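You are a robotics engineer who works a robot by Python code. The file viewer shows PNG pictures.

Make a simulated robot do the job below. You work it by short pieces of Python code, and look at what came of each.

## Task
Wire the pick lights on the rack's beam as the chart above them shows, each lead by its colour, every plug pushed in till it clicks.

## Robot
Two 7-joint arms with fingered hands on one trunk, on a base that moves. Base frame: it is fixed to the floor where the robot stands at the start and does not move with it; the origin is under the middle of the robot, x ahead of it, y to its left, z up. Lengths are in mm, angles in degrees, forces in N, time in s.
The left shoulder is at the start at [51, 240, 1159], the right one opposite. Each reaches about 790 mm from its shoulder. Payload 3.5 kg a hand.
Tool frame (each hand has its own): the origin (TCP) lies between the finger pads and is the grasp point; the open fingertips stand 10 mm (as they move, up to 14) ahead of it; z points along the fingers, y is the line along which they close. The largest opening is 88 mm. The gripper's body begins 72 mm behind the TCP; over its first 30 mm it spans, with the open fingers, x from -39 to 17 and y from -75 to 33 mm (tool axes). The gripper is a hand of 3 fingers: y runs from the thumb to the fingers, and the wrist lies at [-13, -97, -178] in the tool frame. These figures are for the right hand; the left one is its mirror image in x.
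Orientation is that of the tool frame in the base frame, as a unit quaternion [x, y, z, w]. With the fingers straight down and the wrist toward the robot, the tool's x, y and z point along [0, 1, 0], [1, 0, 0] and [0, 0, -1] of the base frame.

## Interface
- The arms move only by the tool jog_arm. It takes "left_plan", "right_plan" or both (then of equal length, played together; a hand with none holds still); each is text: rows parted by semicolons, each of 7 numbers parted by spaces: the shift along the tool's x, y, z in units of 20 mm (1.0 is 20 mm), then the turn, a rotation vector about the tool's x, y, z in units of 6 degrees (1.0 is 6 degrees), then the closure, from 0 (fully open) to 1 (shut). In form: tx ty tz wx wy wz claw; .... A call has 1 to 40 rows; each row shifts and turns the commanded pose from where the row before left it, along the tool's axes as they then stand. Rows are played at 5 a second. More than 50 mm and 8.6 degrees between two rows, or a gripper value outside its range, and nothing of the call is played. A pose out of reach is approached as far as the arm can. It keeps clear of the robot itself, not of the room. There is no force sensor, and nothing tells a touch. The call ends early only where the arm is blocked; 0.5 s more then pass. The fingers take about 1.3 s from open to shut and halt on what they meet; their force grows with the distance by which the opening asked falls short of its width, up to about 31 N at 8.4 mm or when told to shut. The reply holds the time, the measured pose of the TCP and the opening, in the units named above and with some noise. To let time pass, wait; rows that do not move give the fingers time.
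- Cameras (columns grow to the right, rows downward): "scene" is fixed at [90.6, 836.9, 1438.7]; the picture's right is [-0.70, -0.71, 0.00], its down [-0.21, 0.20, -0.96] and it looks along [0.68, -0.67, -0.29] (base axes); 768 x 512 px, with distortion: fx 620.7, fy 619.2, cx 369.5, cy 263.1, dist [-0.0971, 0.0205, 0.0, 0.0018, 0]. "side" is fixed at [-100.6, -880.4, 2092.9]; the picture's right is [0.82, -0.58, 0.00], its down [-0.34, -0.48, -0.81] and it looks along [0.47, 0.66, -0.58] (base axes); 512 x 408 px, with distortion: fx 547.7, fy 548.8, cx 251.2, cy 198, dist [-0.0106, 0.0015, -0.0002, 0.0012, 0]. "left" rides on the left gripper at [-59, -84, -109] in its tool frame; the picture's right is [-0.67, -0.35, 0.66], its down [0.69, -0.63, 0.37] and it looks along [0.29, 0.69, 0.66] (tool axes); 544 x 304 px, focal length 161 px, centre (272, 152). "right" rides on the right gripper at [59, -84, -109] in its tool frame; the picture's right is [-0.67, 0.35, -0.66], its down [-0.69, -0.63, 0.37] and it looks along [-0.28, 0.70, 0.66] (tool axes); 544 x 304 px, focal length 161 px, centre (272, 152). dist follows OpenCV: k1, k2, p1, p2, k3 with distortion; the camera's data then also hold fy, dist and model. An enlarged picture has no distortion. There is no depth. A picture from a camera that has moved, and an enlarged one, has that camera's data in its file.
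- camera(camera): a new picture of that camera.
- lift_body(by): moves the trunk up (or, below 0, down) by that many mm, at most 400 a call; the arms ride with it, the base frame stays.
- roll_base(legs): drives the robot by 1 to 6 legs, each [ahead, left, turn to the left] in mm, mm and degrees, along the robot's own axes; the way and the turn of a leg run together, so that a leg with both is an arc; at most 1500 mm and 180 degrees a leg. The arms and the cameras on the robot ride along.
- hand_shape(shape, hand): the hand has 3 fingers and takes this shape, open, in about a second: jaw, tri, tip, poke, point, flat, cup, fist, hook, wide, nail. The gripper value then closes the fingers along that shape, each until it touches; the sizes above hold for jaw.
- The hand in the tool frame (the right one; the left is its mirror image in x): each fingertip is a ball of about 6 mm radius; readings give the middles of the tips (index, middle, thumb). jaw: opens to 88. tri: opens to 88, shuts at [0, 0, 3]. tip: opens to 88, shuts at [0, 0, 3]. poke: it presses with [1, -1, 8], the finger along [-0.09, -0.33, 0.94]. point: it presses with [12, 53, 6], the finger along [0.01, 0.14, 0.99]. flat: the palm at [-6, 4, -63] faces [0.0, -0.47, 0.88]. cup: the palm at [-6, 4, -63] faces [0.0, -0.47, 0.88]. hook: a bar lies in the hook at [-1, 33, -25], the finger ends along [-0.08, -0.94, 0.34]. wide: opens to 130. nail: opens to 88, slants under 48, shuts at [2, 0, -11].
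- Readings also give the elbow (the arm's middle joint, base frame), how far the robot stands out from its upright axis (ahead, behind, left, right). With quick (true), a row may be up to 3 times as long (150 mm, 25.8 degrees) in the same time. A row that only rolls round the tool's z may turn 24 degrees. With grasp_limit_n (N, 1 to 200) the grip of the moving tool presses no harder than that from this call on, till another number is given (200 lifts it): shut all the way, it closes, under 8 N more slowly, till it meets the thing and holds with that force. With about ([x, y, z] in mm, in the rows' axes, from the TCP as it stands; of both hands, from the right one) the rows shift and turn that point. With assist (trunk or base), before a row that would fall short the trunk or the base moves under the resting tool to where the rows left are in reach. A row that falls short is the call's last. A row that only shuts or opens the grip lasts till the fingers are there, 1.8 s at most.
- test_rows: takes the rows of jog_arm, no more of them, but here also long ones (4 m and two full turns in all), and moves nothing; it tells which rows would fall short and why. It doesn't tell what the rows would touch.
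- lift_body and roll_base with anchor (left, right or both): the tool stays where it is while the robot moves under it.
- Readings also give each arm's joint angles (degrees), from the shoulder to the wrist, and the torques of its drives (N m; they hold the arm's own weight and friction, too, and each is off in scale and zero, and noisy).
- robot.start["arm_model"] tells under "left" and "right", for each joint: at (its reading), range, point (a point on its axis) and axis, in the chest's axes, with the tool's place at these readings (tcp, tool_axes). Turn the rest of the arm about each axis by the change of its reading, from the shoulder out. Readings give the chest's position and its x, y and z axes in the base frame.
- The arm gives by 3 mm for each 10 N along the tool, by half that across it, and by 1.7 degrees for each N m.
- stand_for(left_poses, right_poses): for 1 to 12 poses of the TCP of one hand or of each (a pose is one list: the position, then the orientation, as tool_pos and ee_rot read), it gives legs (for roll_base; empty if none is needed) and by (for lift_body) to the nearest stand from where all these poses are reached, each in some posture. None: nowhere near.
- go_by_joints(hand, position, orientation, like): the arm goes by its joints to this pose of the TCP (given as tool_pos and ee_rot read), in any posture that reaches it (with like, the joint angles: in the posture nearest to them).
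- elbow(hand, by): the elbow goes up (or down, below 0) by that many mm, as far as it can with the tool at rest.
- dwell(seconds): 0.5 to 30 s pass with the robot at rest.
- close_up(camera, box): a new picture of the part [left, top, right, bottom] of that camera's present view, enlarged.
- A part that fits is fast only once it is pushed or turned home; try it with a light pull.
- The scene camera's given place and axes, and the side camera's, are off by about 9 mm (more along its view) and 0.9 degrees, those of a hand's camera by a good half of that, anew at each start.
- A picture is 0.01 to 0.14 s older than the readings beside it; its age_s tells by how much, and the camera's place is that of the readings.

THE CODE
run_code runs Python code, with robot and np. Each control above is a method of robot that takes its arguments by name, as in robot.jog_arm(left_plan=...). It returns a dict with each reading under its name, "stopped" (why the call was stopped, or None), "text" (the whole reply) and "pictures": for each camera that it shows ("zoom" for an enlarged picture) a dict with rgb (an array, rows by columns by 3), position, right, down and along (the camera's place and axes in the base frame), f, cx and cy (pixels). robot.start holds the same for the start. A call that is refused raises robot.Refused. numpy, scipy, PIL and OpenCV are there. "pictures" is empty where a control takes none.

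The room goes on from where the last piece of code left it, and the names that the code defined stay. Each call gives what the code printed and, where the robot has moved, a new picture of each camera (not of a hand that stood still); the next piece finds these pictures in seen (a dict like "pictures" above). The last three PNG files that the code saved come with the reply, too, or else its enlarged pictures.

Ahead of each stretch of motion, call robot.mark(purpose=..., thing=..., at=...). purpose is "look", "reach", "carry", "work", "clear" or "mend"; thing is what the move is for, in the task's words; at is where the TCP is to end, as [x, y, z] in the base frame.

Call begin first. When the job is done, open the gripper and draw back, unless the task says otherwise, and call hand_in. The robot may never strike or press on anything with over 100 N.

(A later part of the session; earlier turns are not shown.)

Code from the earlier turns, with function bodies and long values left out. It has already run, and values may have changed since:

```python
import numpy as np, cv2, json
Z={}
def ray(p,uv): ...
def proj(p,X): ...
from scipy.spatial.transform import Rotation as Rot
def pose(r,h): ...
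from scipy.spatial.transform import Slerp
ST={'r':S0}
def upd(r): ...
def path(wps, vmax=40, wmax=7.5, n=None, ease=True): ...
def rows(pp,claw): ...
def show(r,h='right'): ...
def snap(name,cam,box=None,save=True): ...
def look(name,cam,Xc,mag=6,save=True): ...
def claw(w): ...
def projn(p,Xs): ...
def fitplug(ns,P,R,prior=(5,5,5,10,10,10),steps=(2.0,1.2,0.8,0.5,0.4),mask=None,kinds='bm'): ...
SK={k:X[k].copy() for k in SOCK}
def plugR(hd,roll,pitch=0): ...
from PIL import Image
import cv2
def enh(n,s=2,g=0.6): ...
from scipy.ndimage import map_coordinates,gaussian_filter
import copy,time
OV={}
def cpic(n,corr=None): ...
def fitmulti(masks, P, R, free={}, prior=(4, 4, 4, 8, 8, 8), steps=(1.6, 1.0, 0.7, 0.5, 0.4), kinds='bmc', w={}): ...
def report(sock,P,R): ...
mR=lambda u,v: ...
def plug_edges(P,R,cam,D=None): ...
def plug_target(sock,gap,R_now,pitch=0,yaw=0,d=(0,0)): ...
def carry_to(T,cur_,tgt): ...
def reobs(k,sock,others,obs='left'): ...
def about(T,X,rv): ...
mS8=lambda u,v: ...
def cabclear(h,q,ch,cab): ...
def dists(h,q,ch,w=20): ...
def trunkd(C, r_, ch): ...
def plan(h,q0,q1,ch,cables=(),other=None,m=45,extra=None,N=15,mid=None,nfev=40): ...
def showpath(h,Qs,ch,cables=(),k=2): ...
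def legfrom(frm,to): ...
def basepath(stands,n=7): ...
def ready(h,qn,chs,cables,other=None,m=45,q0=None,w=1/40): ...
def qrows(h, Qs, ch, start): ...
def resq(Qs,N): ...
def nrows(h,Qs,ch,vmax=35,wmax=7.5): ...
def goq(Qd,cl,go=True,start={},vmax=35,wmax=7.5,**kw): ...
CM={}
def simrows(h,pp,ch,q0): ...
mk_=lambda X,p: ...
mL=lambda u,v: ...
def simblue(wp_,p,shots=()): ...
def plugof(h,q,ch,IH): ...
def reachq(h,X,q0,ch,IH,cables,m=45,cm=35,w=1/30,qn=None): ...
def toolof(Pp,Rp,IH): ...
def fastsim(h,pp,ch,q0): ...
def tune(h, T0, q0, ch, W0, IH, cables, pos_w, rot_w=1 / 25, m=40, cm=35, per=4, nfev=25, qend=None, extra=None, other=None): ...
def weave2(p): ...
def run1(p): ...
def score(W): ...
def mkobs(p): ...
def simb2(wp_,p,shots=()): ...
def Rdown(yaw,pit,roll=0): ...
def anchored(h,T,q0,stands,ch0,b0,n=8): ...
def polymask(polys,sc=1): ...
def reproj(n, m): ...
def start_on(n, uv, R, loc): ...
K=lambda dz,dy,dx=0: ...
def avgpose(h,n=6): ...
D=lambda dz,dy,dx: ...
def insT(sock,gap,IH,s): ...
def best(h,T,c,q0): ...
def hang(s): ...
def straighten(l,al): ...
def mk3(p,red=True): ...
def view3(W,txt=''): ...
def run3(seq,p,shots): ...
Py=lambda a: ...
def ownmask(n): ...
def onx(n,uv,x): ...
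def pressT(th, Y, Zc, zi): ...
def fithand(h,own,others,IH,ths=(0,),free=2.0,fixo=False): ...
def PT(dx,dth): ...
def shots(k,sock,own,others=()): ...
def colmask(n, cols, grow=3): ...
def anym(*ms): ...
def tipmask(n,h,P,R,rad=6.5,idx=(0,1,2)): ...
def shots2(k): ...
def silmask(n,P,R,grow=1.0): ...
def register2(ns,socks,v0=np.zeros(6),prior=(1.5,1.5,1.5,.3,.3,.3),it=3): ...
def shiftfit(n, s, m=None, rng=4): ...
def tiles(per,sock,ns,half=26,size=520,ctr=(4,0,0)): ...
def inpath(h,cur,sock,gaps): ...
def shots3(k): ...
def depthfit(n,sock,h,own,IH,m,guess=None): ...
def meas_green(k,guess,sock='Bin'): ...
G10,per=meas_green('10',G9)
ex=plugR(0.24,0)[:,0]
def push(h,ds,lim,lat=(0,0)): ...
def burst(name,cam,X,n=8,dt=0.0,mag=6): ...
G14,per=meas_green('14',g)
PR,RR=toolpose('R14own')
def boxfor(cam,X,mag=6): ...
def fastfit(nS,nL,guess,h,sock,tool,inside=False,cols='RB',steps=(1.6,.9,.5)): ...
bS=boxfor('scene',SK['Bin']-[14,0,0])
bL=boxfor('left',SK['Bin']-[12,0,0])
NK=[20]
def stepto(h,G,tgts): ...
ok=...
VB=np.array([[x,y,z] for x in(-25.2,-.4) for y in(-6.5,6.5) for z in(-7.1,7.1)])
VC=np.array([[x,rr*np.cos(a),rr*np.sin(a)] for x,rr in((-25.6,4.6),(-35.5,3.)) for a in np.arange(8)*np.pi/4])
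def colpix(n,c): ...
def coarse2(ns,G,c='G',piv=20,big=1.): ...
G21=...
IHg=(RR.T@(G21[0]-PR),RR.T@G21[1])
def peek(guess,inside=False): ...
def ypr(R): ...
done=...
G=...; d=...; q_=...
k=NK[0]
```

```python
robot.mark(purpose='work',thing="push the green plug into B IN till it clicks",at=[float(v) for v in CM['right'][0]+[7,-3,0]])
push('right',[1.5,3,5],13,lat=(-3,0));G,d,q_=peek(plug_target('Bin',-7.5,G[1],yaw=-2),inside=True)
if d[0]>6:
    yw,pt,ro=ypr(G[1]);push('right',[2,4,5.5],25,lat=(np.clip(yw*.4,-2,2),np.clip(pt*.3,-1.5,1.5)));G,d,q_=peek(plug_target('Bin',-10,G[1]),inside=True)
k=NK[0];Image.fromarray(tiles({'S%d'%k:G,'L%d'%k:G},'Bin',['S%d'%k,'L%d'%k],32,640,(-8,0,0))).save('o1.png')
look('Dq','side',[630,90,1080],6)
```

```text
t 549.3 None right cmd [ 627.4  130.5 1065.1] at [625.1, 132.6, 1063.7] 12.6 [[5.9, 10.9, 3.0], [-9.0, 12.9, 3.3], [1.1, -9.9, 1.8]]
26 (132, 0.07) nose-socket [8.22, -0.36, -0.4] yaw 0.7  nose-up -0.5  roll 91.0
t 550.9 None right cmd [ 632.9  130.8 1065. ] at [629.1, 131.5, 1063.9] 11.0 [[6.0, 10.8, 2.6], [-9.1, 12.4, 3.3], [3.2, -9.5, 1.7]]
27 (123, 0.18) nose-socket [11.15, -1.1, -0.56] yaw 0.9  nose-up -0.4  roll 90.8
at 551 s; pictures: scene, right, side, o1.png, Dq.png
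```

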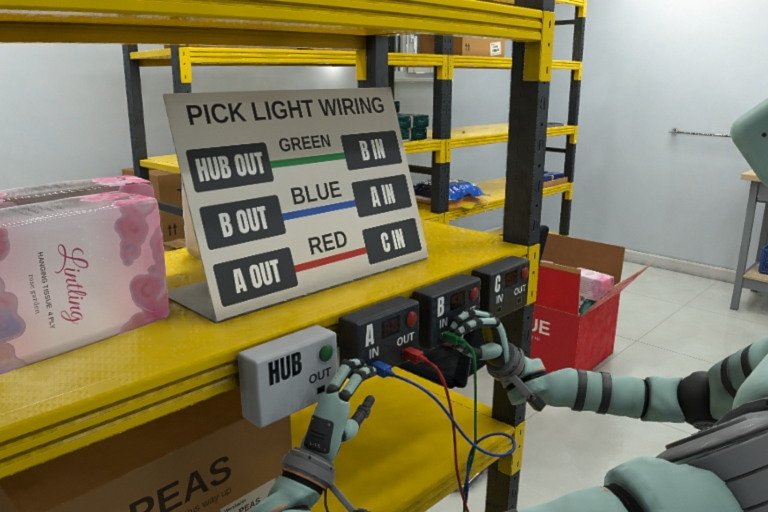

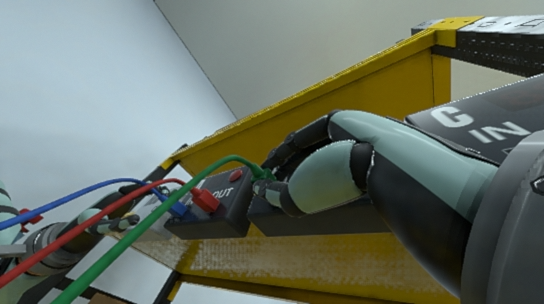

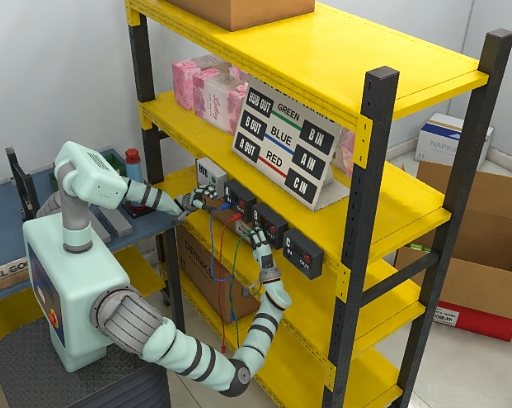

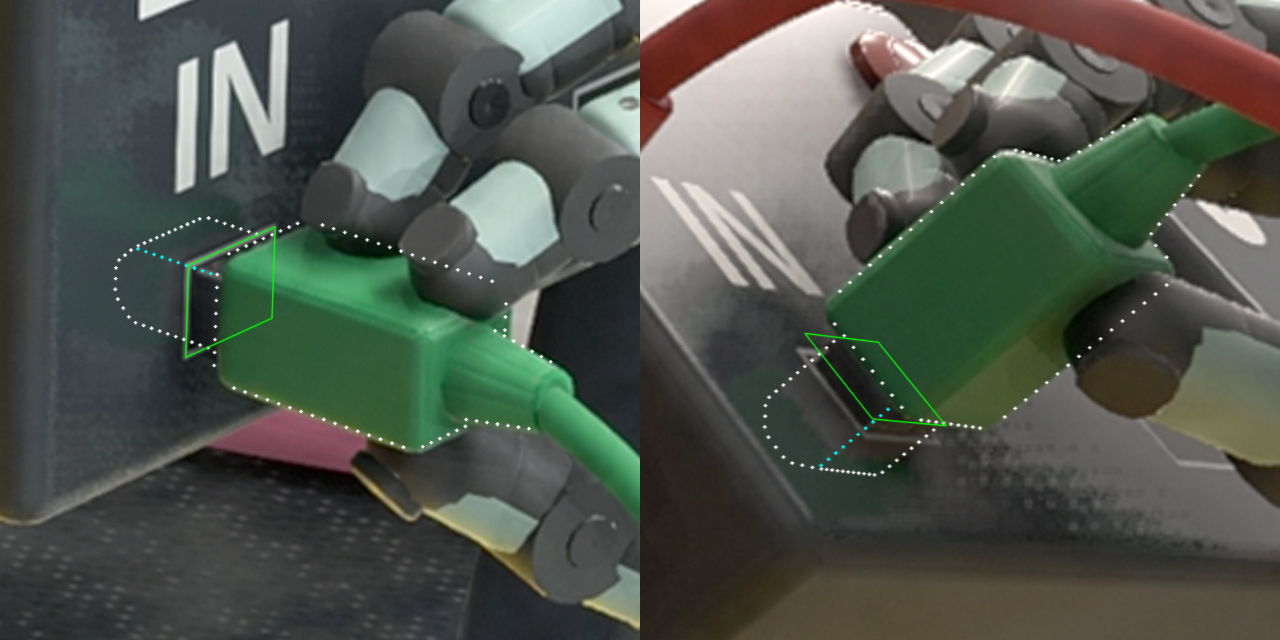

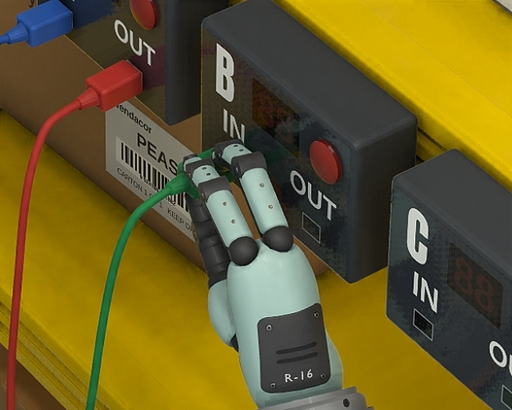

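```python
def depthS(name,cam,sock,h,gd,s,ov):
    look(name,cam,SK[sock]-[14,0,0],6,save=False);OV[name]=OV[ov];T=pose(ST['r'],h);m=tipmask(name,h,*T,7,(0,1)) if ST['r'][h+'_opening']<20 else (lambda u,v:False)
    P0,R0=plug_target(sock,-gd,plugR(0,90*s));P_,R_,info,_=fitplug([name],P0,R0,prior=(4,.3,.5,2,1.5,2),mask=lambda X,p:X[0]>SK[sock][0]-1.0 or m(*proj(p,X)),kinds='bk',steps=(2.5,1.6,1,.6,.4));print(name,info,end=' ');d=report(sock,P_,R_)
    Image.fromarray(tiles({name:(P_,R_)},sock,[name],32,640,(-8,0,0))).save('o1.png');return d
push('right',[2,4,6],27,lat=(-.3,0));d=depthS('Sq1','scene','Bin','right',12.5,1,'Sg5')
```

```text
t 552.2 None right cmd [ 638.9  130.5 1065. ] at [633.5, 132.6, 1064.3] 10.1 [[7.3, 10.6, 3.4], [-7.6, 11.5, 2.9], [3.2, -9.5, 1.7]]
Sq1 {'Sq1': (35, 0.1)} nose-socket [13.63, -0.19, -0.26] yaw -0.6  nose-up -1.2  roll 88.0
at 552 s; pictures: scene, right, side, o1.png
```

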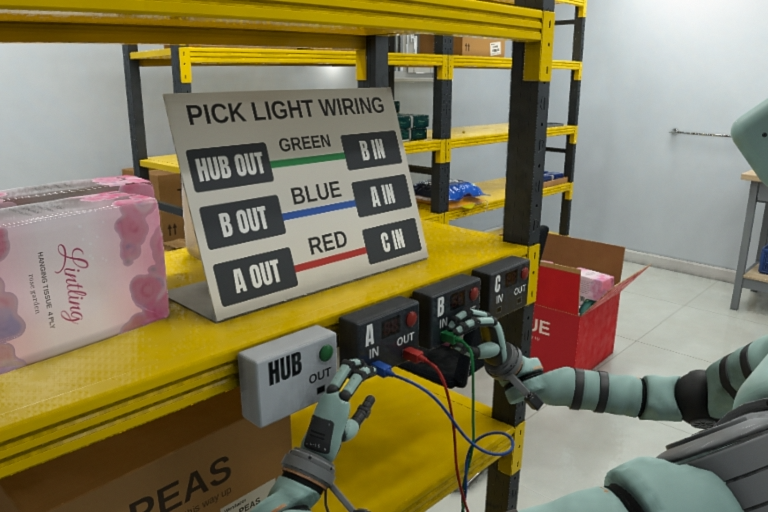

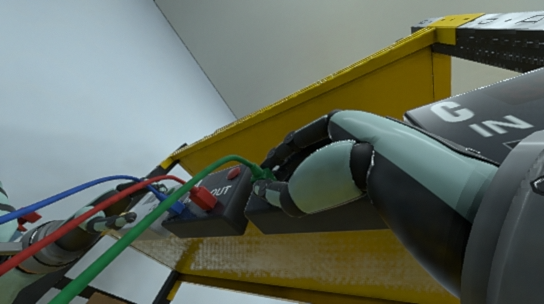

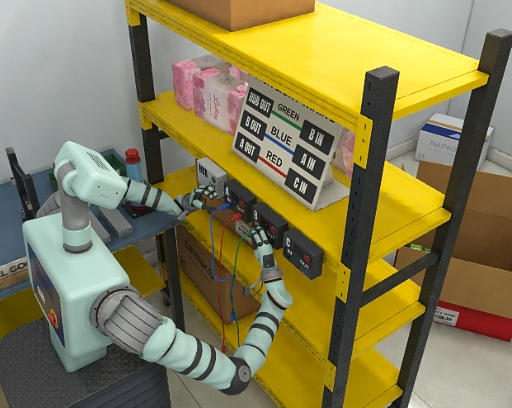

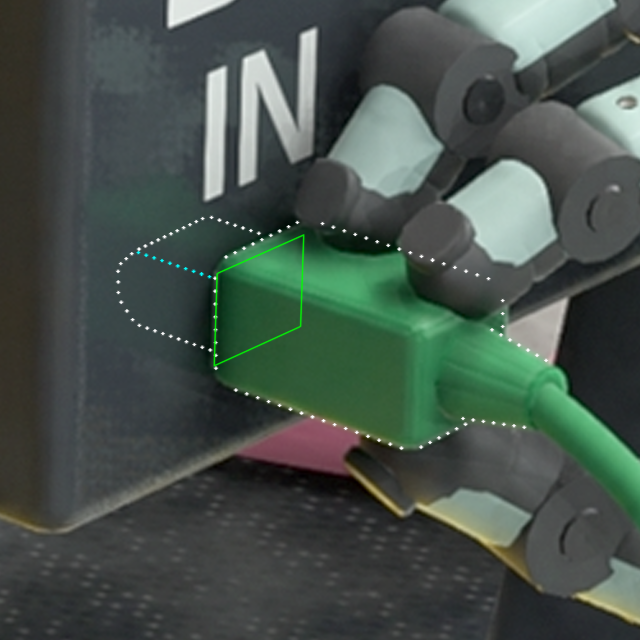

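```python
robot.mark(purpose='work',thing="light pull on the green plug in B IN",at=[float(v) for v in CM['right'][0]-ex*13])
push('right',[-4,-8,-11,-13],20,lat=(.8,0));d=depthS('Sq2','scene','Bin','right',12.5,1,'Sg5')
look('Dq2','side',[570,200,760],2.4)
```

```text
t 553.4 None right cmd [ 625.9  131.3 1065. ] at [627.3, 134.4, 1063.0] 10.8 [[1.7, 12.4, 2.6], [-9.3, 13.1, 3.0], [-2.1, -9.5, 0.8]]
Sq2 {'Sq2': (39, 0.11)} nose-socket [13.21, 0.04, 0.07] yaw -1.2  nose-up 1.3  roll 89.4
at 554 s; pictures: scene, right, side, o1.png, Dq2.png
```

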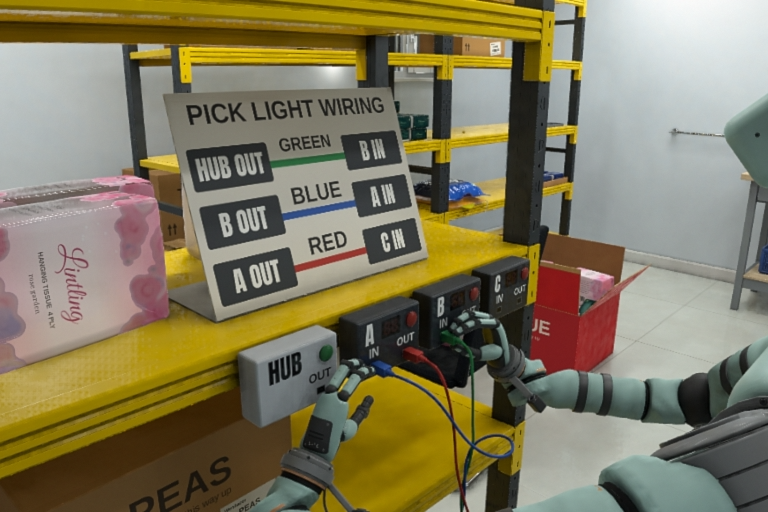

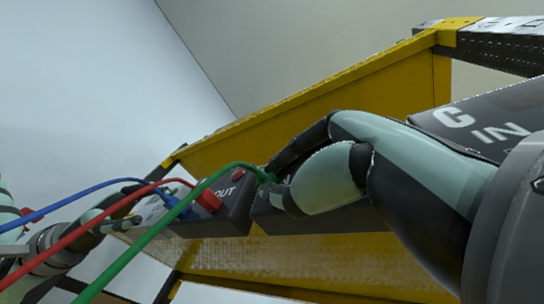

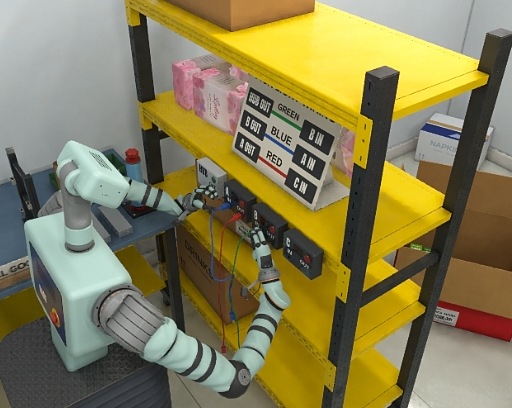

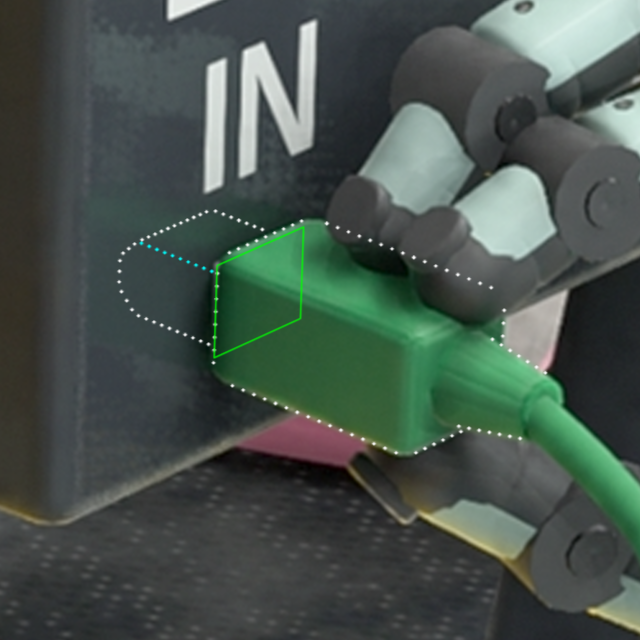

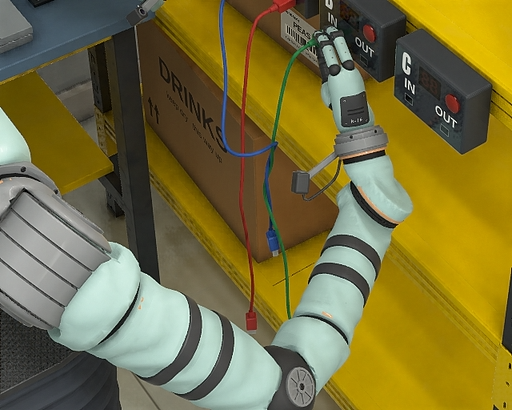

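```python
push('right',[-1.5,-3.5],20);d=depthS('Sq3','scene','Bin','right',12.5,1,'Sg5')
```

```text
t 554.2 None right cmd [ 622.4  131.3 1065. ] at [627.5, 135.4, 1062.6] 10.3 [[1.7, 12.4, 2.6], [-8.9, 13.3, 4.4], [-4.2, -8.6, 1.1]]
Sq3 {'Sq3': (41, 0.11)} nose-socket [13.18, 0.16, 0.11] yaw -0.9  nose-up 1.6  roll 89.6
at 554 s; pictures: scene, side, o1.png
```

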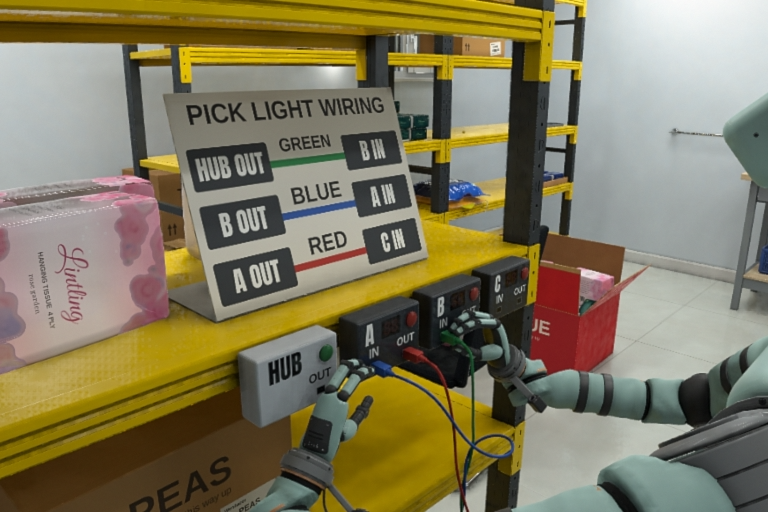

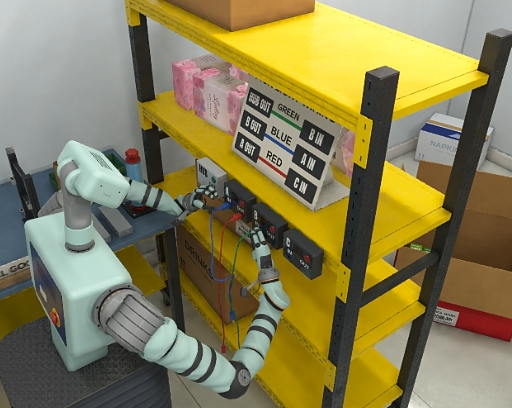

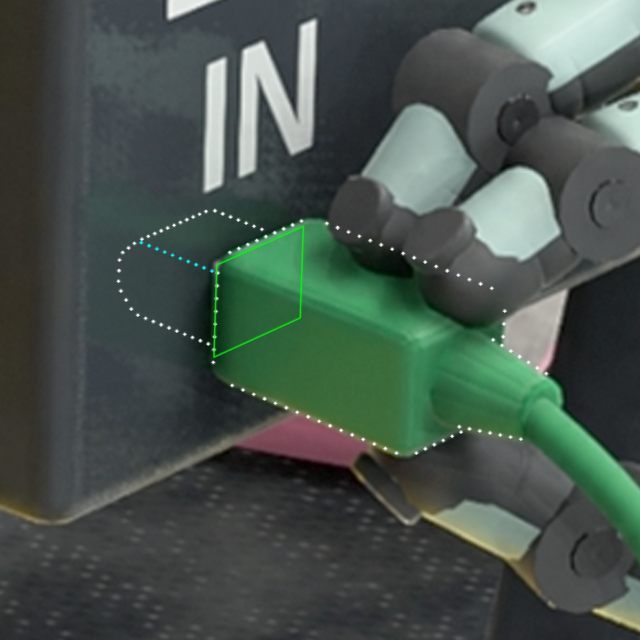

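```python
C0=CM['right'];T1=(C0[0]+ex*6+[0,1.5,0],C0[1]);T2=(T1[0]-C0[1][:,2]*38-ex*8,C0[1])
robot.mark(purpose='clear',thing="green plug, latched in B IN",at=[float(v) for v in T2[0]])
r=robot.jog_arm(right_plan=rows([C0,T1],1)+'; 0 0 0 0 0 0 %.3f; '%claw(34)+rows(path([T1,T2],14),claw(34)));show(r,'right');CM['right']=T2
look('Dh1','side',[570,170,560],5);look('Sh1','scene',[570,180,900],3);snap('Lh1','left',save=False);snap('Rh1','right',save=False)
for c in ('left','right'):
    print(c,[np.round(proj(cpic(c[0].upper()+'h1'),X)).tolist() for X in ([570,150,640],[570,150,470],[570,224,470])])
```

```text
t 557.0 stopped None | right [ 611.3   97.9 1057.5] open 31.6 q [33.9, 32.4, -29.9, 86.3, -11.1, 63.5, 39.7] elbow [322.6, -200.1, 941.3] clear (26, 19, 'lights')
left [[-307.0, -409.0], [2.0, -154.0], [84.0, -94.0]]
right [[419.0, -90.0], [376.0, -42.0], [426.0, -79.0]]
at 557 s; pictures: scene, right, side, Dh1.png, Sh1.png
```

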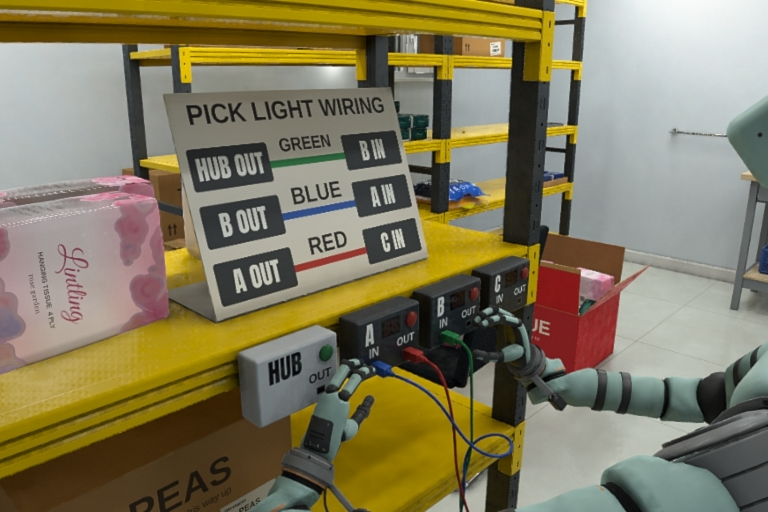

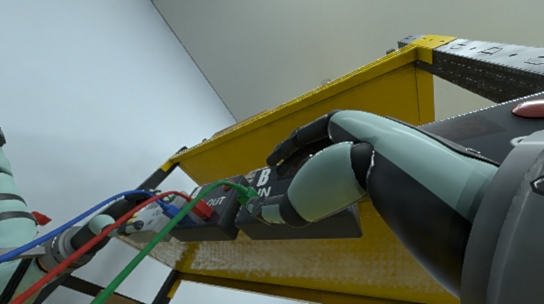

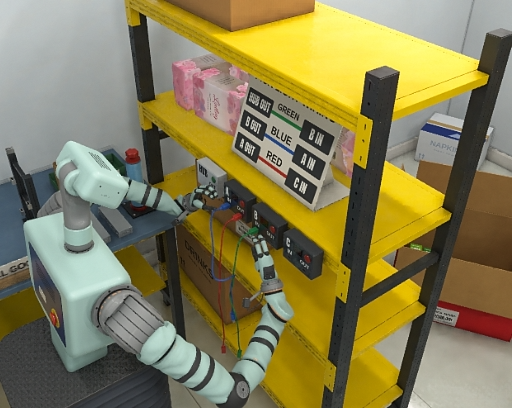

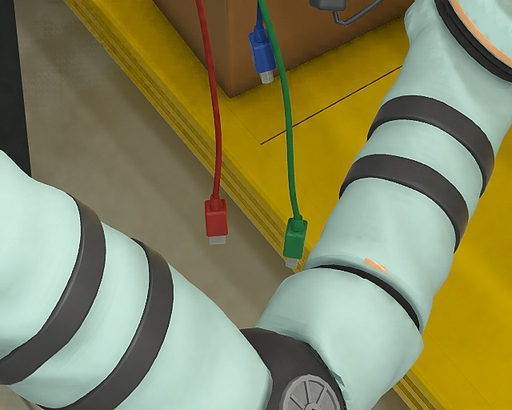

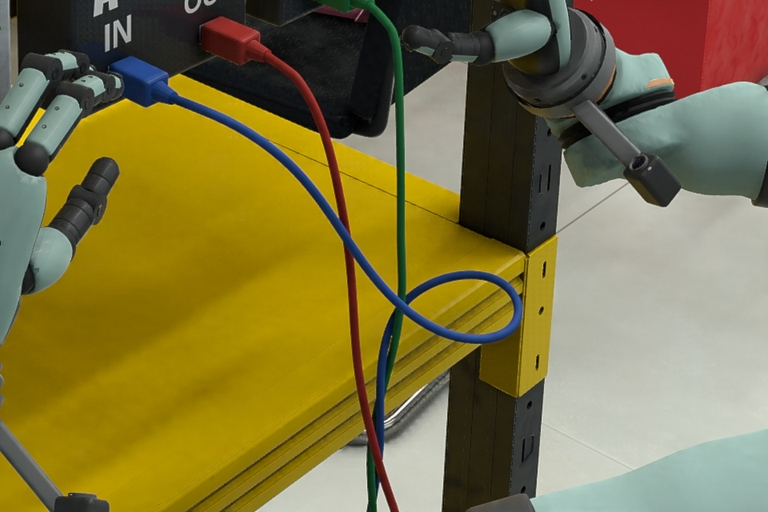

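```python
look('Dh2','side',[570,160,790],6,save=False);look('Dh3','side',[570,185,480],6,save=False);look('Sh2','scene',[550,150,850],6,save=False)
Image.fromarray(enh('Dh2',2.6)).save('o1.png');Image.fromarray(enh('Dh3',2.6)).save('o2.png');Image.fromarray(enh('Sh2',1.6)).save('o3.png')
```

```text
at 557 s; pictures: o1.png, o2.png, o3.png
```

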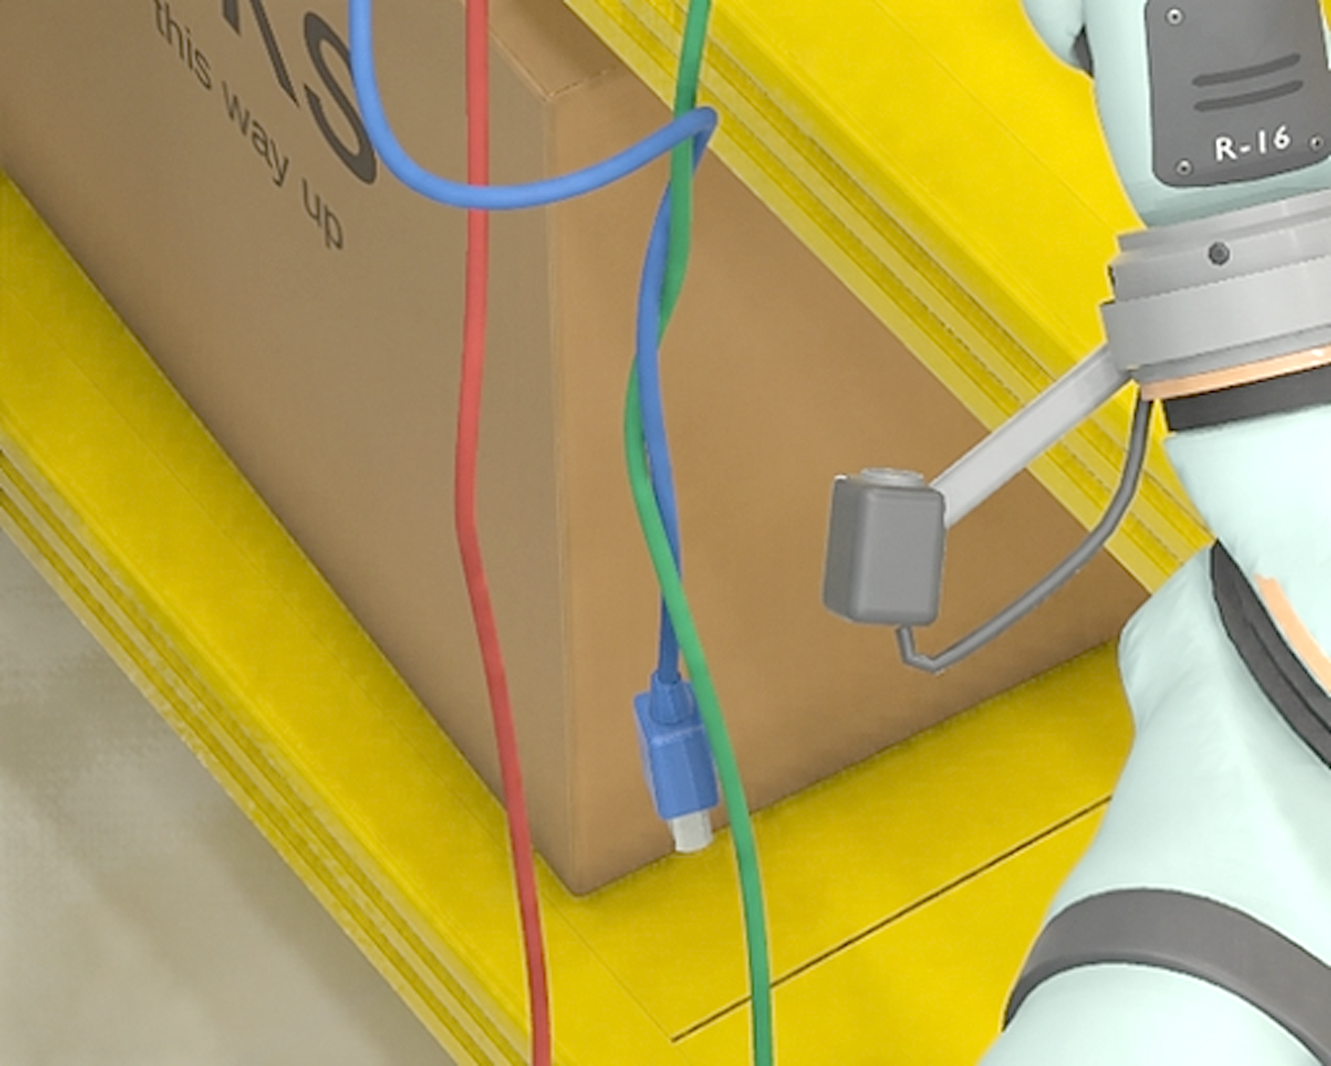

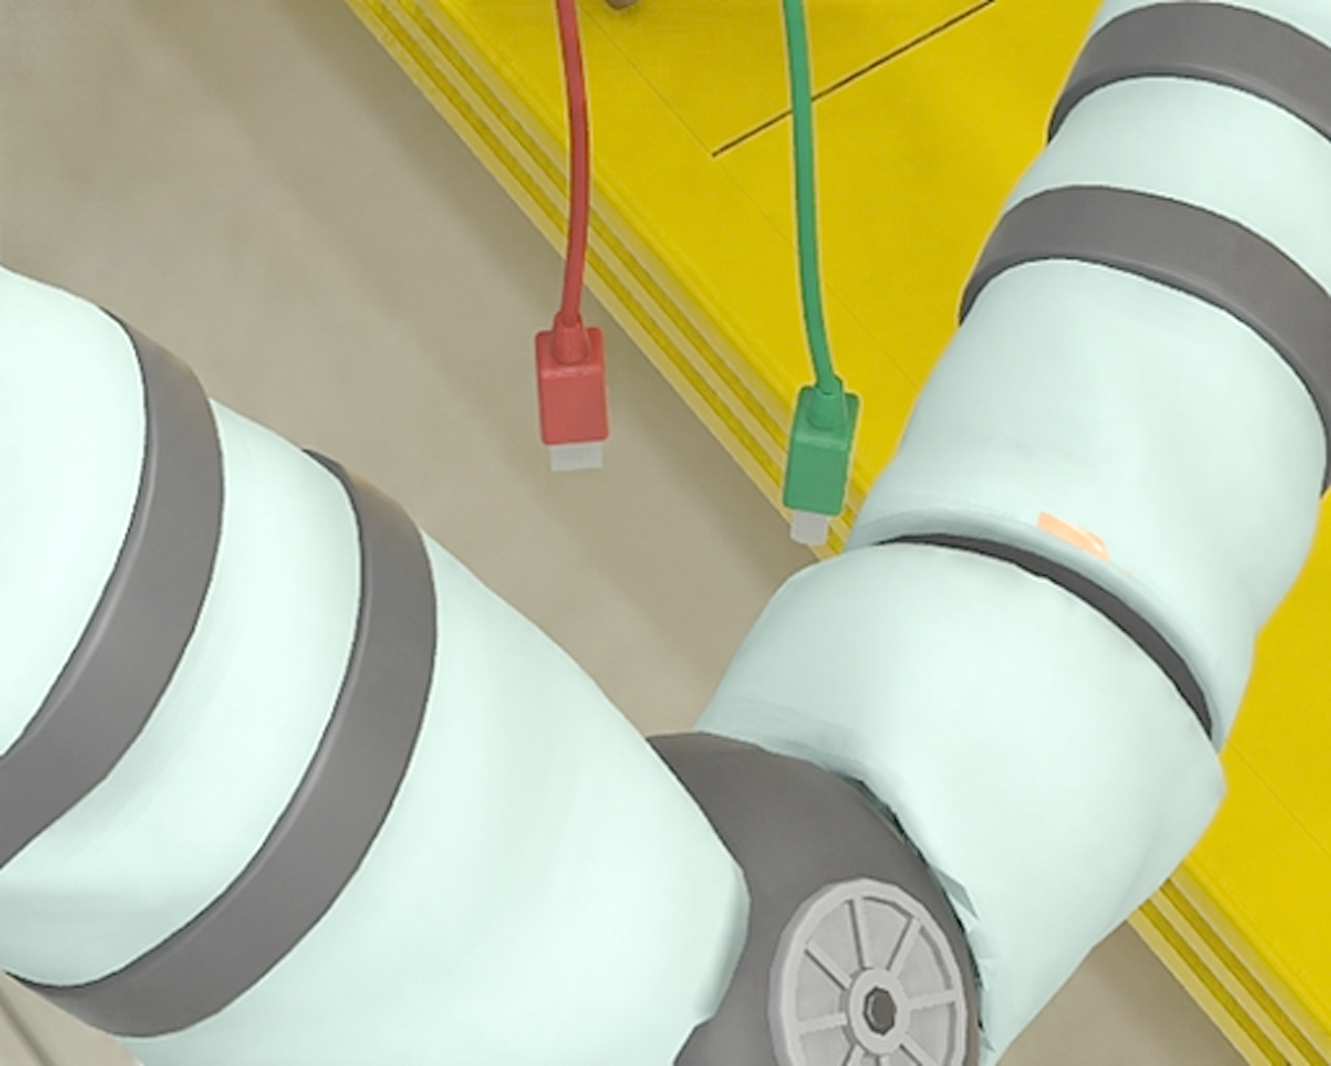

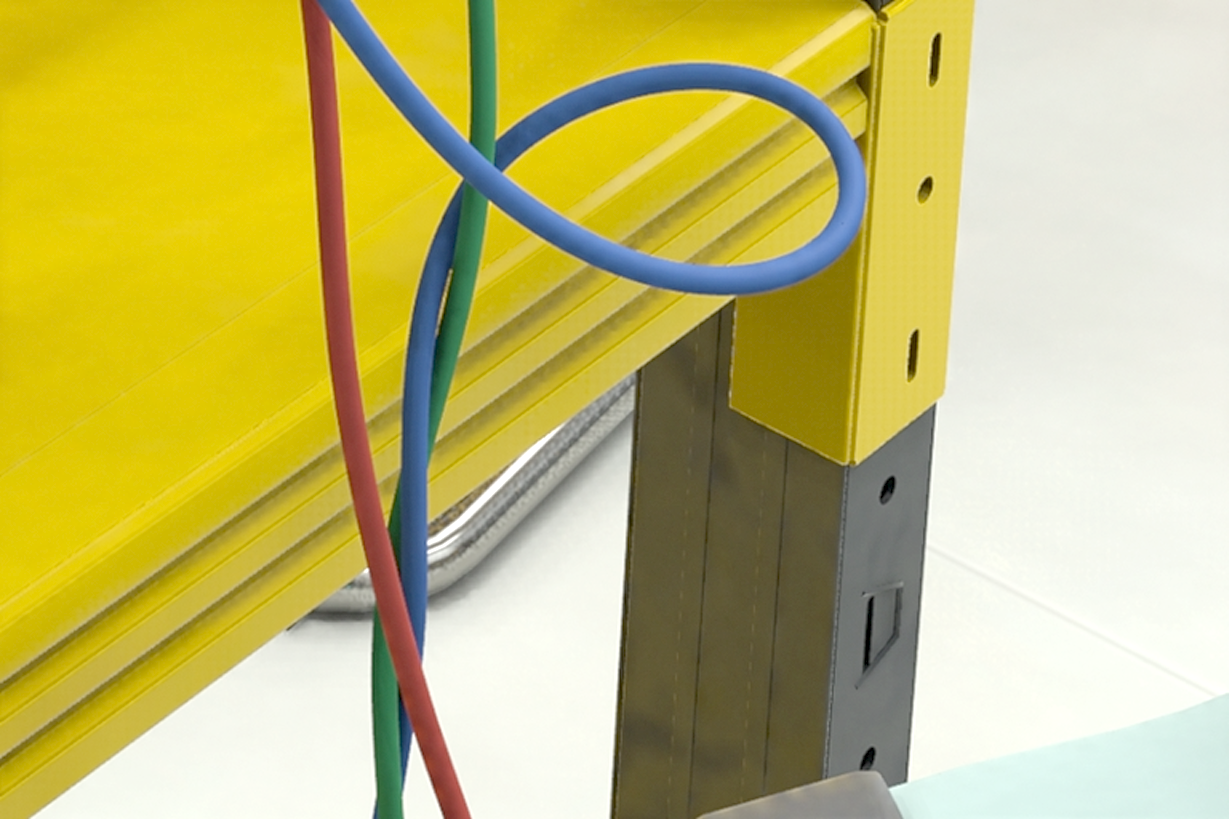

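```python
for n in ('Dh1','Dh2','Dh3','Dq2'):OV[n]=OV['Da5']
for n in ('Sh1','Sh2'):OV[n]=OV['Sg5']
look('Dh4','side',[560,190,850],2.6,save=False);OV['Dh4']=OV['Da5']
def cmask(n,c):
    im=Z[n]['rgb'].astype(float)+4;R_,G_,B_=im.transpose(2,0,1)
    return {'G':(G_>1.35*R_)&(G_>1.15*B_),'B':(B_>1.5*R_)&(B_>1.25*G_),'R':(R_>1.9*G_)&(R_>1.9*B_)}[c]
def along_ray(nS,uv,nD,c,rng):
    o,d=ray(cpic(nS),uv);t=np.arange(*rng,1.);X=o+d*t[:,None];u,_=projn(cpic(nD),X);D=cv2.distanceTransform((~cmask(nD,c)).astype(np.uint8),cv2.DIST_L2,3)
    v=map_coordinates(D,[u[:,1],u[:,0]],order=1,cval=99);out=[];i=0
    while i<len(v):
        if v[i]<.7:
            j=i
            while j<len(v) and v[j]<.7:j+=1
            out.append(X[(i+j-1)//2].round().tolist());i=j
        i+=1
    return out
for uv in ((215,113),(290,165),(345,235),(400,305),(465,337),(518,310),(475,274),(415,295),(385,350),(380,430)):print('B',uv,along_ray('Sh1',uv,'Dh4','B',(780,1200)))
for uv in ((398,100),(401,250),(392,370),(371,480)):print('G',uv,along_ray('Sh1',uv,'Dh4','G',(780,1250)))
for uv in ((330,160),(352,300),(385,480)):print('R',uv,along_ray('Sh1',uv,'Dh4','R',(780,1250)))
def ony(n,uv,y):
    o,d=ray(cpic(n),uv);return (o+d*(y-o[1])/d[1]).round(1)
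s=2.6
for nm,n,uv,ys in (('B1','Dh2',(688,805),(140,155,170)),('G1','Dh3',(813,503),(130,145,160)),('R2','Dh3',(574,430),(210,224,240))):print(nm,[ony(n,np.array(uv)/s,y).tolist() for y in ys])
```

```text
B (215, 113) [[590.0, 286.0, 1066.0]]
B (290, 165) [[566.0, 262.0, 1040.0]]
B (345, 235) [[553.0, 235.0, 998.0]]
B (400, 305) [[537.0, 211.0, 957.0], [577.0, 154.0, 911.0]]
B (465, 337) [[517.0, 185.0, 936.0], [537.0, 153.0, 911.0], [550.0, 133.0, 895.0]]
B (518, 310) [[505.0, 158.0, 944.0], [513.0, 144.0, 933.0], [534.0, 109.0, 907.0]]
B (475, 274) [[516.0, 180.0, 969.0], [547.0, 131.0, 933.0]]
B (415, 295) [[533.0, 205.0, 960.0], [572.0, 148.0, 916.0]]
B (385, 350) [[539.0, 218.0, 934.0], [575.0, 168.0, 892.0]]
B (380, 430) [[538.0, 221.0, 891.0], [557.0, 195.0, 867.0], [574.0, 170.0, 845.0]]
G (398, 100) [[588.0, 149.0, 1024.0]]
G (401, 250) [[578.0, 154.0, 943.0]]
G (392, 370) [[576.0, 160.0, 875.0], [647.0, 58.0, 789.0]]
G (371, 480) [[573.0, 177.0, 817.0]]
R (330, 160) [[577.0, 217.0, 1020.0]]
R (352, 300) [[565.0, 212.0, 946.0], [660.0, 84.0, 843.0]]
R (385, 480) [[550.0, 198.0, 843.0]]
B1 [[561.4, 140.0, 730.4], [571.2, 155.0, 710.4], [580.9, 170.0, 690.4]]
G1 [[573.8, 130.0, 542.0], [583.8, 145.0, 519.0], [593.8, 160.0, 496.0]]
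R2 [[561.6, 210.0, 493.9], [570.1, 224.0, 473.4], [579.8, 240.0, 450.0]]
at 557 s; pictures: 1531_zoom.png
```

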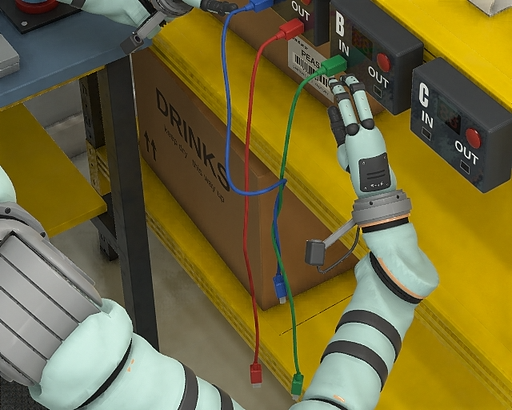

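```python
import inspect
import linecache,re
def src(name,kind='def'):
    out=None
    for k in sorted([k for k in linecache.cache if k.startswith('code')],key=lambda s:int(re.sub(r'\D','',s) or 0)):
        L=linecache.cache[k][2]
        for i,l in enumerate(L):
            if l.startswith(kind+' '+name+'(') or l.startswith(kind+' '+name+':'):
                j=i+1
                while j<len(L) and (L[j].startswith(' ') or not L[j].strip()):j+=1
                out=(k,''.join(L[i:j]))
    return out
for n,k in [('Lead','class'),('World','class'),('drive','def'),('mk3','def'),('run3','def'),('view3','def')]:
    print(src(n,k))
    print()
```

```text
'code53', "class World:\n    def __init__(s,leads,boxes=(),mu=.5,muc=.4,r=.0021): s.L=leads;s.boxes=[(np.array(a)*1e-3,np.array(b)*1e-3) for a,b in boxes];s.mu=mu;s.muc=muc;s.r=r;s.F={}\n    def step(s,h=0.01,it=5):\n        off=np.cumsum([0]+[l.n for l in s.L]);n=off[-1];A=np.zeros((n,n));b=np.zeros(n);v=np.concatenate([l.v for l in s.L]);CJ=[];Cn=[];Cd=[];Cm=[];mg=.004;r=s.r\n        def full(i,bb,p):\n            J=np.zeros((len(bb),3,n));J[:,:,off[i]:off[i+1]]=s.L[i].J(bb,p);return J\n        HJ=[];SP=[]\n        for i,l in enumerate(s.L):\n            sl=slice(off[i],off[i+1]);J=l.J(np.arange(l.nb),l.N[:-1]+l.D*l.cf[:,None]);Jm=(J*np.sqrt(l.m)[:,None,None]).reshape(-1,l.n)\n            M=Jm.T@Jm+np.diag(np.concatenate([np.zeros(3),np.repeat(l.I,3)]));f=-9.81*(l.m@J[:,2])\n            e=Rot.from_matrix(l.R[1:]@(l.R[:-1]@l.rest).transpose(0,2,1)).as_rotvec()*l.k;t=np.zeros((l.nb,3));t[:-1]+=e;t[1:]-=e;f[3:]+=t.ravel()\n            A[sl,sl]=M*(1+h*3)+(h*h+h*.03)*l.k*l.L;b[sl]=M@l.v+h*f\n            for e_,(P,R) in l.hold.items():\n                bi=0 if e_==0 else l.nb-1;p,Rp=l.plug(e_);Jp=l.J(np.array([bi]),p[None])[0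];kp=2000;kr=1.\n                A[sl,sl]+=h*h*kp*Jp.T@Jp;b[sl]+=h*kp*Jp.T@(P-p);o=off[i]+3+3*bi\n                A[o:o+3,o:o+3]+=h*h*kr*np.eye(3);b[o:o+3]+=h*kr*Rot.from_matrix(R@Rp.T).as_rotvec();HJ.append((i,e_,Jp,sl,P-p))\n            fr=np.arange(6)/6;bb=np.repeat(np.arange(1,l.nb-1),6);sp=l.N[bb]+l.D[bb]*np.tile(fr,l.nb-2)[:,None];SP.append((bb,sp))\n            pc=np.vstack([l.N[0]+PC@l.R[0].T,l.N[-1]+PC@l.R[-1].T]);pb=np.repeat([0,l.nb-1],len(PC))\n            for bx in [None]+s.boxes:\n                st=6 if bx is None else 2\n                P=np.vstack([sp[::st],pc]);B=np.concatenate([bb[::st],pb]);rr=np.concatenate([np.full(len(sp[::st]),r),np.zeros(len(pc))])\n                d,nn=(P[:,2].copy(),np.tile([0,0,1.],(len(P),1))) if bx is None else boxsdf(P,*bx)\n                m=d-rr<mg\n                if m.any():CJ.append(full(i,B[m],P[m]-nn[m]*rr[m,None]));Cn.append(nn[m]);Cd.append((d-rr)[m]);Cm.append(np.full(m.sum(),s.mu))\n        for i,a in enumerate(s.L):\n            for j,c in enumerate(s.L):\n                if j>=i:\n                    ca=a.N[1:-2]+a.D[1:-1]/2;cc=c.N[1:-2]+c.D[1:-1]/2;I,K=np.nonzero(np.linalg.norm(ca[:,None]-cc[None],axis=2)<.034)\n                    if i==j:m=K>I+2;I,K=I[m],K[m]\n                    if len(I):\n                        I=I+1;K=K+1;p,d1,q,d2=a.N[I],a.D[I],c.N[K],c.D[K];w=p-q;aa=(d1*d1).sum(1);ee=(d2*d2).sum(1);bb_=(d1*d2).sum(1);c1=(d1*w).sum(1);f1=(d2*w).sum(1)\n                        u=np.clip((bb_*f1-c1*ee)/np.maximum(aa*ee-bb_**2,1e-14),0,1);t=np.clip((bb_*u+f1)/ee,0,1);u=np.clip((bb_*t-c1)/aa,0,1)\n                        x1=p+d1*u[:,None];x2=q+d2*t[:,None];dd=np.linalg.norm(x1-x2,axis=1);m=dd-2*r<mg\n                        if m.any():\n                            x=(x1+x2)[m]/2;CJ.append(full(i,I[m],x)-full(j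,K[m],x));Cn.append((x1-x2)[m]/dd[m,None]);Cd.append(dd[m]-2*r);Cm.append(np.full(m.sum(),s.muc))\n                bb,sp=SP[i]\n                for e_ in(0,1):\n                    p,R=c.plug(e_);bi=0 if e_==0 else c.nb-1;ax=np.linspace(-.034,.009,9)\n                    ex=[(k,a.plug(z)[0]+ax[:,None]*a.plug(z)[1][:,0]) for z,k in((0,0),(1,a.nb-1)) if not(i==j and z==e_)]\n                    P=np.vstack([sp]+[x for k,x in ex]);B=np.concatenate([bb]+[np.full(9,k) for k,x in ex]);rr=np.concatenate([np.full(len(sp),r)]+[np.array([2.5,3.5,6.5,6.9,6.9,6.9,4.5,4,4])*1e-3]*len(ex))\n                    m=np.linalg.norm(P-p,axis=1)<.045\n                    if i==j:m&=np.abs(B-bi)>2\n                    if m.any():\n                        P,B,rr=P[m],B[m],rr[m]\n                        for lo,hi in PB+[(np.array([-.0355,-.0026,-.0026]),np.array([-.0256,.0026,.0026]))]:\n                            d,nn=boxsdf((P-p)@R,lo,hi);m=d-rr<mg*.7\n                            if m.any():\n                                nn=nn[m]@R.T;x=P[m]-nn*rr[m,None];CJ.append(full(i,B[m],x)-full(j,np.full(m.sum(),bi),x));Cn.append(nn);Cd.append((d-rr)[m]);Cm.append(np.full(m.sum(),s.muc))\n        if CJ:\n            J=np.concatenate(CJ);N=np.concatenate(Cn);d=np.concatenate(Cd);mu=np.concatenate(Cm);Jn=np.einsum('ci,cin->cn',N,J);Jt=J-N[:,:,None]*Jn[:,None];kn=400.\n            for k in range(it):\n                g=d+h*(Jn@v);act=g<0;fn=-kn*g*act\n                if k==0: fn=np.minimum(fn,-kn*np.minimum(d,0))\n                else: fn=np.minimum(fn,.5*fn+.5*fo+.002)\n                fo=fn;c=mu*fn/np.maximum(np.linalg.norm(Jt@v,axis=1),.001);W=np.vstack([Jn[act]*np.sqrt(h*h*kn),(Jt[act]*np.sqrt(h*c[act])[:,None,None]).reshape(-1,n)])\n                v=cho_solve(cho_factor(A+W.T@W,check_finite=False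),b-h*kn*(d[act]@Jn[act]),check_finite=False)\n        else: v=np.linalg.solve(A,b)\n        for i,e_,Jp,sl,e in HJ:s.F[(i,e_)]=2000*(e-h*Jp@v[sl])\n        for i,l in enumerate(s.L):\n            l.v=v[off[i]:off[i+1]];l.p0=l.p0+h*l.v[:3];l.R=(Rot.from_rotvec(h*l.v[3:].reshape(-1,3))*Rot.from_matrix(l.R)).as_matrix();l.upd()\n")

('code53', 'def drive(W,moves,T,h=0.01):\n    # moves: {(lead,end):(P mm,R)} reached linearly in T s\n    st={k:W.L[k[0]].hold.get(k[1],W.L[k[0]].plug(k[1])) for k in moves};n=int(T/h);fm=0\n    st={k:(v[0].copy(),v[1].copy()) for k,v in st.items()};rv={k:Rot.from_matrix(moves[k][1]@st[k][1].T).as_rotvec() for k in moves}\n    for i in range(1,n+1):\n        for k in moves:W.L[k[0]].hold[k[1]]=(st[k][0]+(np.array(moves[k][0])*1e-3-st[k][0])*i/n,Rot.from_rotvec(rv[k]*i/n).as_matrix()@st[k][1])\n        W.step(h);fm=max([fm]+[np.linalg.norm(f) for f in W.F.values()])\n    return fm\n')

('code372', "def mk3(p,red=True):\n    Gc=np.vstack([[765,4,760.5],Gobs[1:],Pg-Rg[:,0]*35.5]).astype(float);Gc[1:-1,2]=756\n    nk=Pb-Rb[:,0]*35.5;Bc=np.vstack([nk,nk-Rb[:,0]*25,[635,70,895],[670,48,850],[715,48,800],[755,62,768],Bobs[1:]]).astype(float);Bc[6:,2]=756;Bc[-1,2]=760.5\n    X=[(Gobs[13]*.6+Gobs[14]*.4,'G'),(Gobs[12],'B'),(Gobs[6],'G')];Gc=resample(Gc,24)[0];Bc=resample(Bc,24)[0]\n    for x,top in X:\n        for C,k in((Gc,'G'),(Bc,'B')):\n            wgt=np.exp(-(np.linalg.norm(C[:,:2]-x[:2],axis=1)/18)**2)*(C[:,2]<765);C[:,2]+=(wgt*1.5).clip(0,1)*((762.5 if k==top else 755.2)-C[:,2])\n    L=[Lead(Gc,plugR(-85,0),Rg.copy(),EI=p['EI'],mp=p['mp']),Lead(Bc,Rb.copy(),plugR(105,0),EI=p['EI'],mp=p['mp'])]\n    if red:\n        Rc=resample(np.array([[614.9,223.6,1066],[590,223.6,1058],[575,223.6,1030],[572,223.6,950],[572,223.6,540.]]),24)[0];L.append(Lead(Rc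,plugR(0,90),plugR(0,0,-90),EI=p['EI'],mp=p['mp']))\n    for l in L[:2]:straighten(l,p['al'])\n    W=World(L,SHELF,mu=p['mu'],muc=p['muc']);h={(1,0):(Pb,Rb),(0,1):(Pg,Rg)}\n    if red:h[(2,0)]=(SK['Aout'],plugR(0,90))\n    drive(W,h,.3);return W\n")

('code372', 'def run3(seq,p,shots):\n    W=mk3(p);out=[];fm=0\n    for i,(mv,T) in enumerate(seq):\n        fm=max(fm,drive(W,{{\'B\':(1,0),\'G\':(0,1)}[k]:v for k,v in mv.items()},T))\n        if i in shots:out.append(view3(W,f"{i} mu {p[\'mu\']} F {fm:.2f}"))\n    return W,out\n')

('code372', "def view3(W,txt=''):\n    im=np.full((470,640,3),245,np.uint8);S=[]\n    fr=lambda p:(int(190-(p[1]-200)*.6),int(20+(1090-p[2])*.6));sd=lambda p:(int(480+(p[0]-620)*.6),int(20+(1090-p[2])*.6))\n    cv2.line(im,fr([0,480,753]),fr([0,-100,753]),(200,180,0),1);cv2.line(im,sd([694,0,753]),sd([880,0,753]),(200,180,0),2)\n    for f,key in ((fr,lambda a:-a[0]),(sd,lambda a:-a[1])):\n        S=[]\n        for l,c in zip(W.L,'GBR'):\n            N=l.N*1e3\n            for i in range(l.nb):\n                for k in range(4):\n                    a,b=N[i]+(N[i+1]-N[i])*k/4,N[i]+(N[i+1]-N[i])*(k+1)/4;S.append((key((a+b)/2)*(1 if f is fr else -1),a,b,c,8 if (i==0 and k<3) or (i==l.nb-1 and k>0) else 3))\n        for z,a,b,c,t in sorted(S,key=lambda s:s[0]):cv2.line(im,f(a),f(b),COL[c],t,cv2.LINE_AA)\n    cv2.putText(im,txt,(4,14),0,0.45,(0,0,0));cv2.rectangle(im,(0,0),(639,469),(0,0,0));return im\n")
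at 557 s; pictures: none, as the robot has not moved
```

```python
print(src('Lead','class')[1]);print(src('straighten')[1]);print(src('resample')[1])
snap('Sfull','scene');snap('Dfull','side')
look('Dw1','side',[575,175,850],3)
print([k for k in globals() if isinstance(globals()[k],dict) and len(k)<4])
```

```text
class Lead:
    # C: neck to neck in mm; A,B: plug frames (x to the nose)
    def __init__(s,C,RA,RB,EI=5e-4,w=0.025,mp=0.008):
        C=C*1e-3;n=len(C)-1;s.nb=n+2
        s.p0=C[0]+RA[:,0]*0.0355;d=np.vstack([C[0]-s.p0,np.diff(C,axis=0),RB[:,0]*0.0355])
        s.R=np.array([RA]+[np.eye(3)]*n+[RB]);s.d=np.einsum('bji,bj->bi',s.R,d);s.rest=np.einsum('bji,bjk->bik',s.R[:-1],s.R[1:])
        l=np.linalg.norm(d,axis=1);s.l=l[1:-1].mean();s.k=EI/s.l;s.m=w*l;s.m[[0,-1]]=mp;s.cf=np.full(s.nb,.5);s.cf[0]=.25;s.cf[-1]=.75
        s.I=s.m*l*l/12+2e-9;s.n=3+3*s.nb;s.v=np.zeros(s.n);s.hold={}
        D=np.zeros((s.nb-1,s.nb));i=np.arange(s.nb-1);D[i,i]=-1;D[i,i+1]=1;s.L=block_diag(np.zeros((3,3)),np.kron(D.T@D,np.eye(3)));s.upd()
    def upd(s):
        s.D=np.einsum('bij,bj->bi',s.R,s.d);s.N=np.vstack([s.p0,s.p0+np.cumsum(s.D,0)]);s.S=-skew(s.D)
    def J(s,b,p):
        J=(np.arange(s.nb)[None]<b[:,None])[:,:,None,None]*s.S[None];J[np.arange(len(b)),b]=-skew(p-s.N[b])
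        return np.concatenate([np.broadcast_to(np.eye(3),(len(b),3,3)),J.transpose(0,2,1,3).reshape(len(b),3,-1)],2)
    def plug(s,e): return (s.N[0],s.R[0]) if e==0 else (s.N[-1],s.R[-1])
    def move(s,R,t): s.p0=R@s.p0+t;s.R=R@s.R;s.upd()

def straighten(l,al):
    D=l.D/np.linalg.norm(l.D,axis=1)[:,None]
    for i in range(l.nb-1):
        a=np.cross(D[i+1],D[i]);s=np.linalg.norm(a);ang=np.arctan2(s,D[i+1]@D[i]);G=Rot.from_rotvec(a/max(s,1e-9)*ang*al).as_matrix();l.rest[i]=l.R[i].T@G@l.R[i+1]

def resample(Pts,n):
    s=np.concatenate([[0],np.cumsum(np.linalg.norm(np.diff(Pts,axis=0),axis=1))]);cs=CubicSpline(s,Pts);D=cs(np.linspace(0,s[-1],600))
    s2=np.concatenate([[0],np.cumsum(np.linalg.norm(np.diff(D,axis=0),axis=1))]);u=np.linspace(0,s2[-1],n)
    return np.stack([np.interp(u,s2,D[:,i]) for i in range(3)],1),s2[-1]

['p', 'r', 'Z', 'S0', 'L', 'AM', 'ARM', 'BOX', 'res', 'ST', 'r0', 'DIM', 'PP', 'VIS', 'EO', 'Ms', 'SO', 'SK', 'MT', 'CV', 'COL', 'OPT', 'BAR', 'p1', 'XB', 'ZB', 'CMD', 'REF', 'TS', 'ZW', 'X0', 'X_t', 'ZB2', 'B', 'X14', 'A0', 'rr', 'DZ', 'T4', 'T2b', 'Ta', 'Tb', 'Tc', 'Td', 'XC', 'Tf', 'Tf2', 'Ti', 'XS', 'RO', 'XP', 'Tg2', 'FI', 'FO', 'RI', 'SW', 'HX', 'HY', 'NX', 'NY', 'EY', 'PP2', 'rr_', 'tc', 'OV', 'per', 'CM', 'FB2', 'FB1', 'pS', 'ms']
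at 557 s; pictures: Sfull.png, Dfull.png, Dw1.png
```

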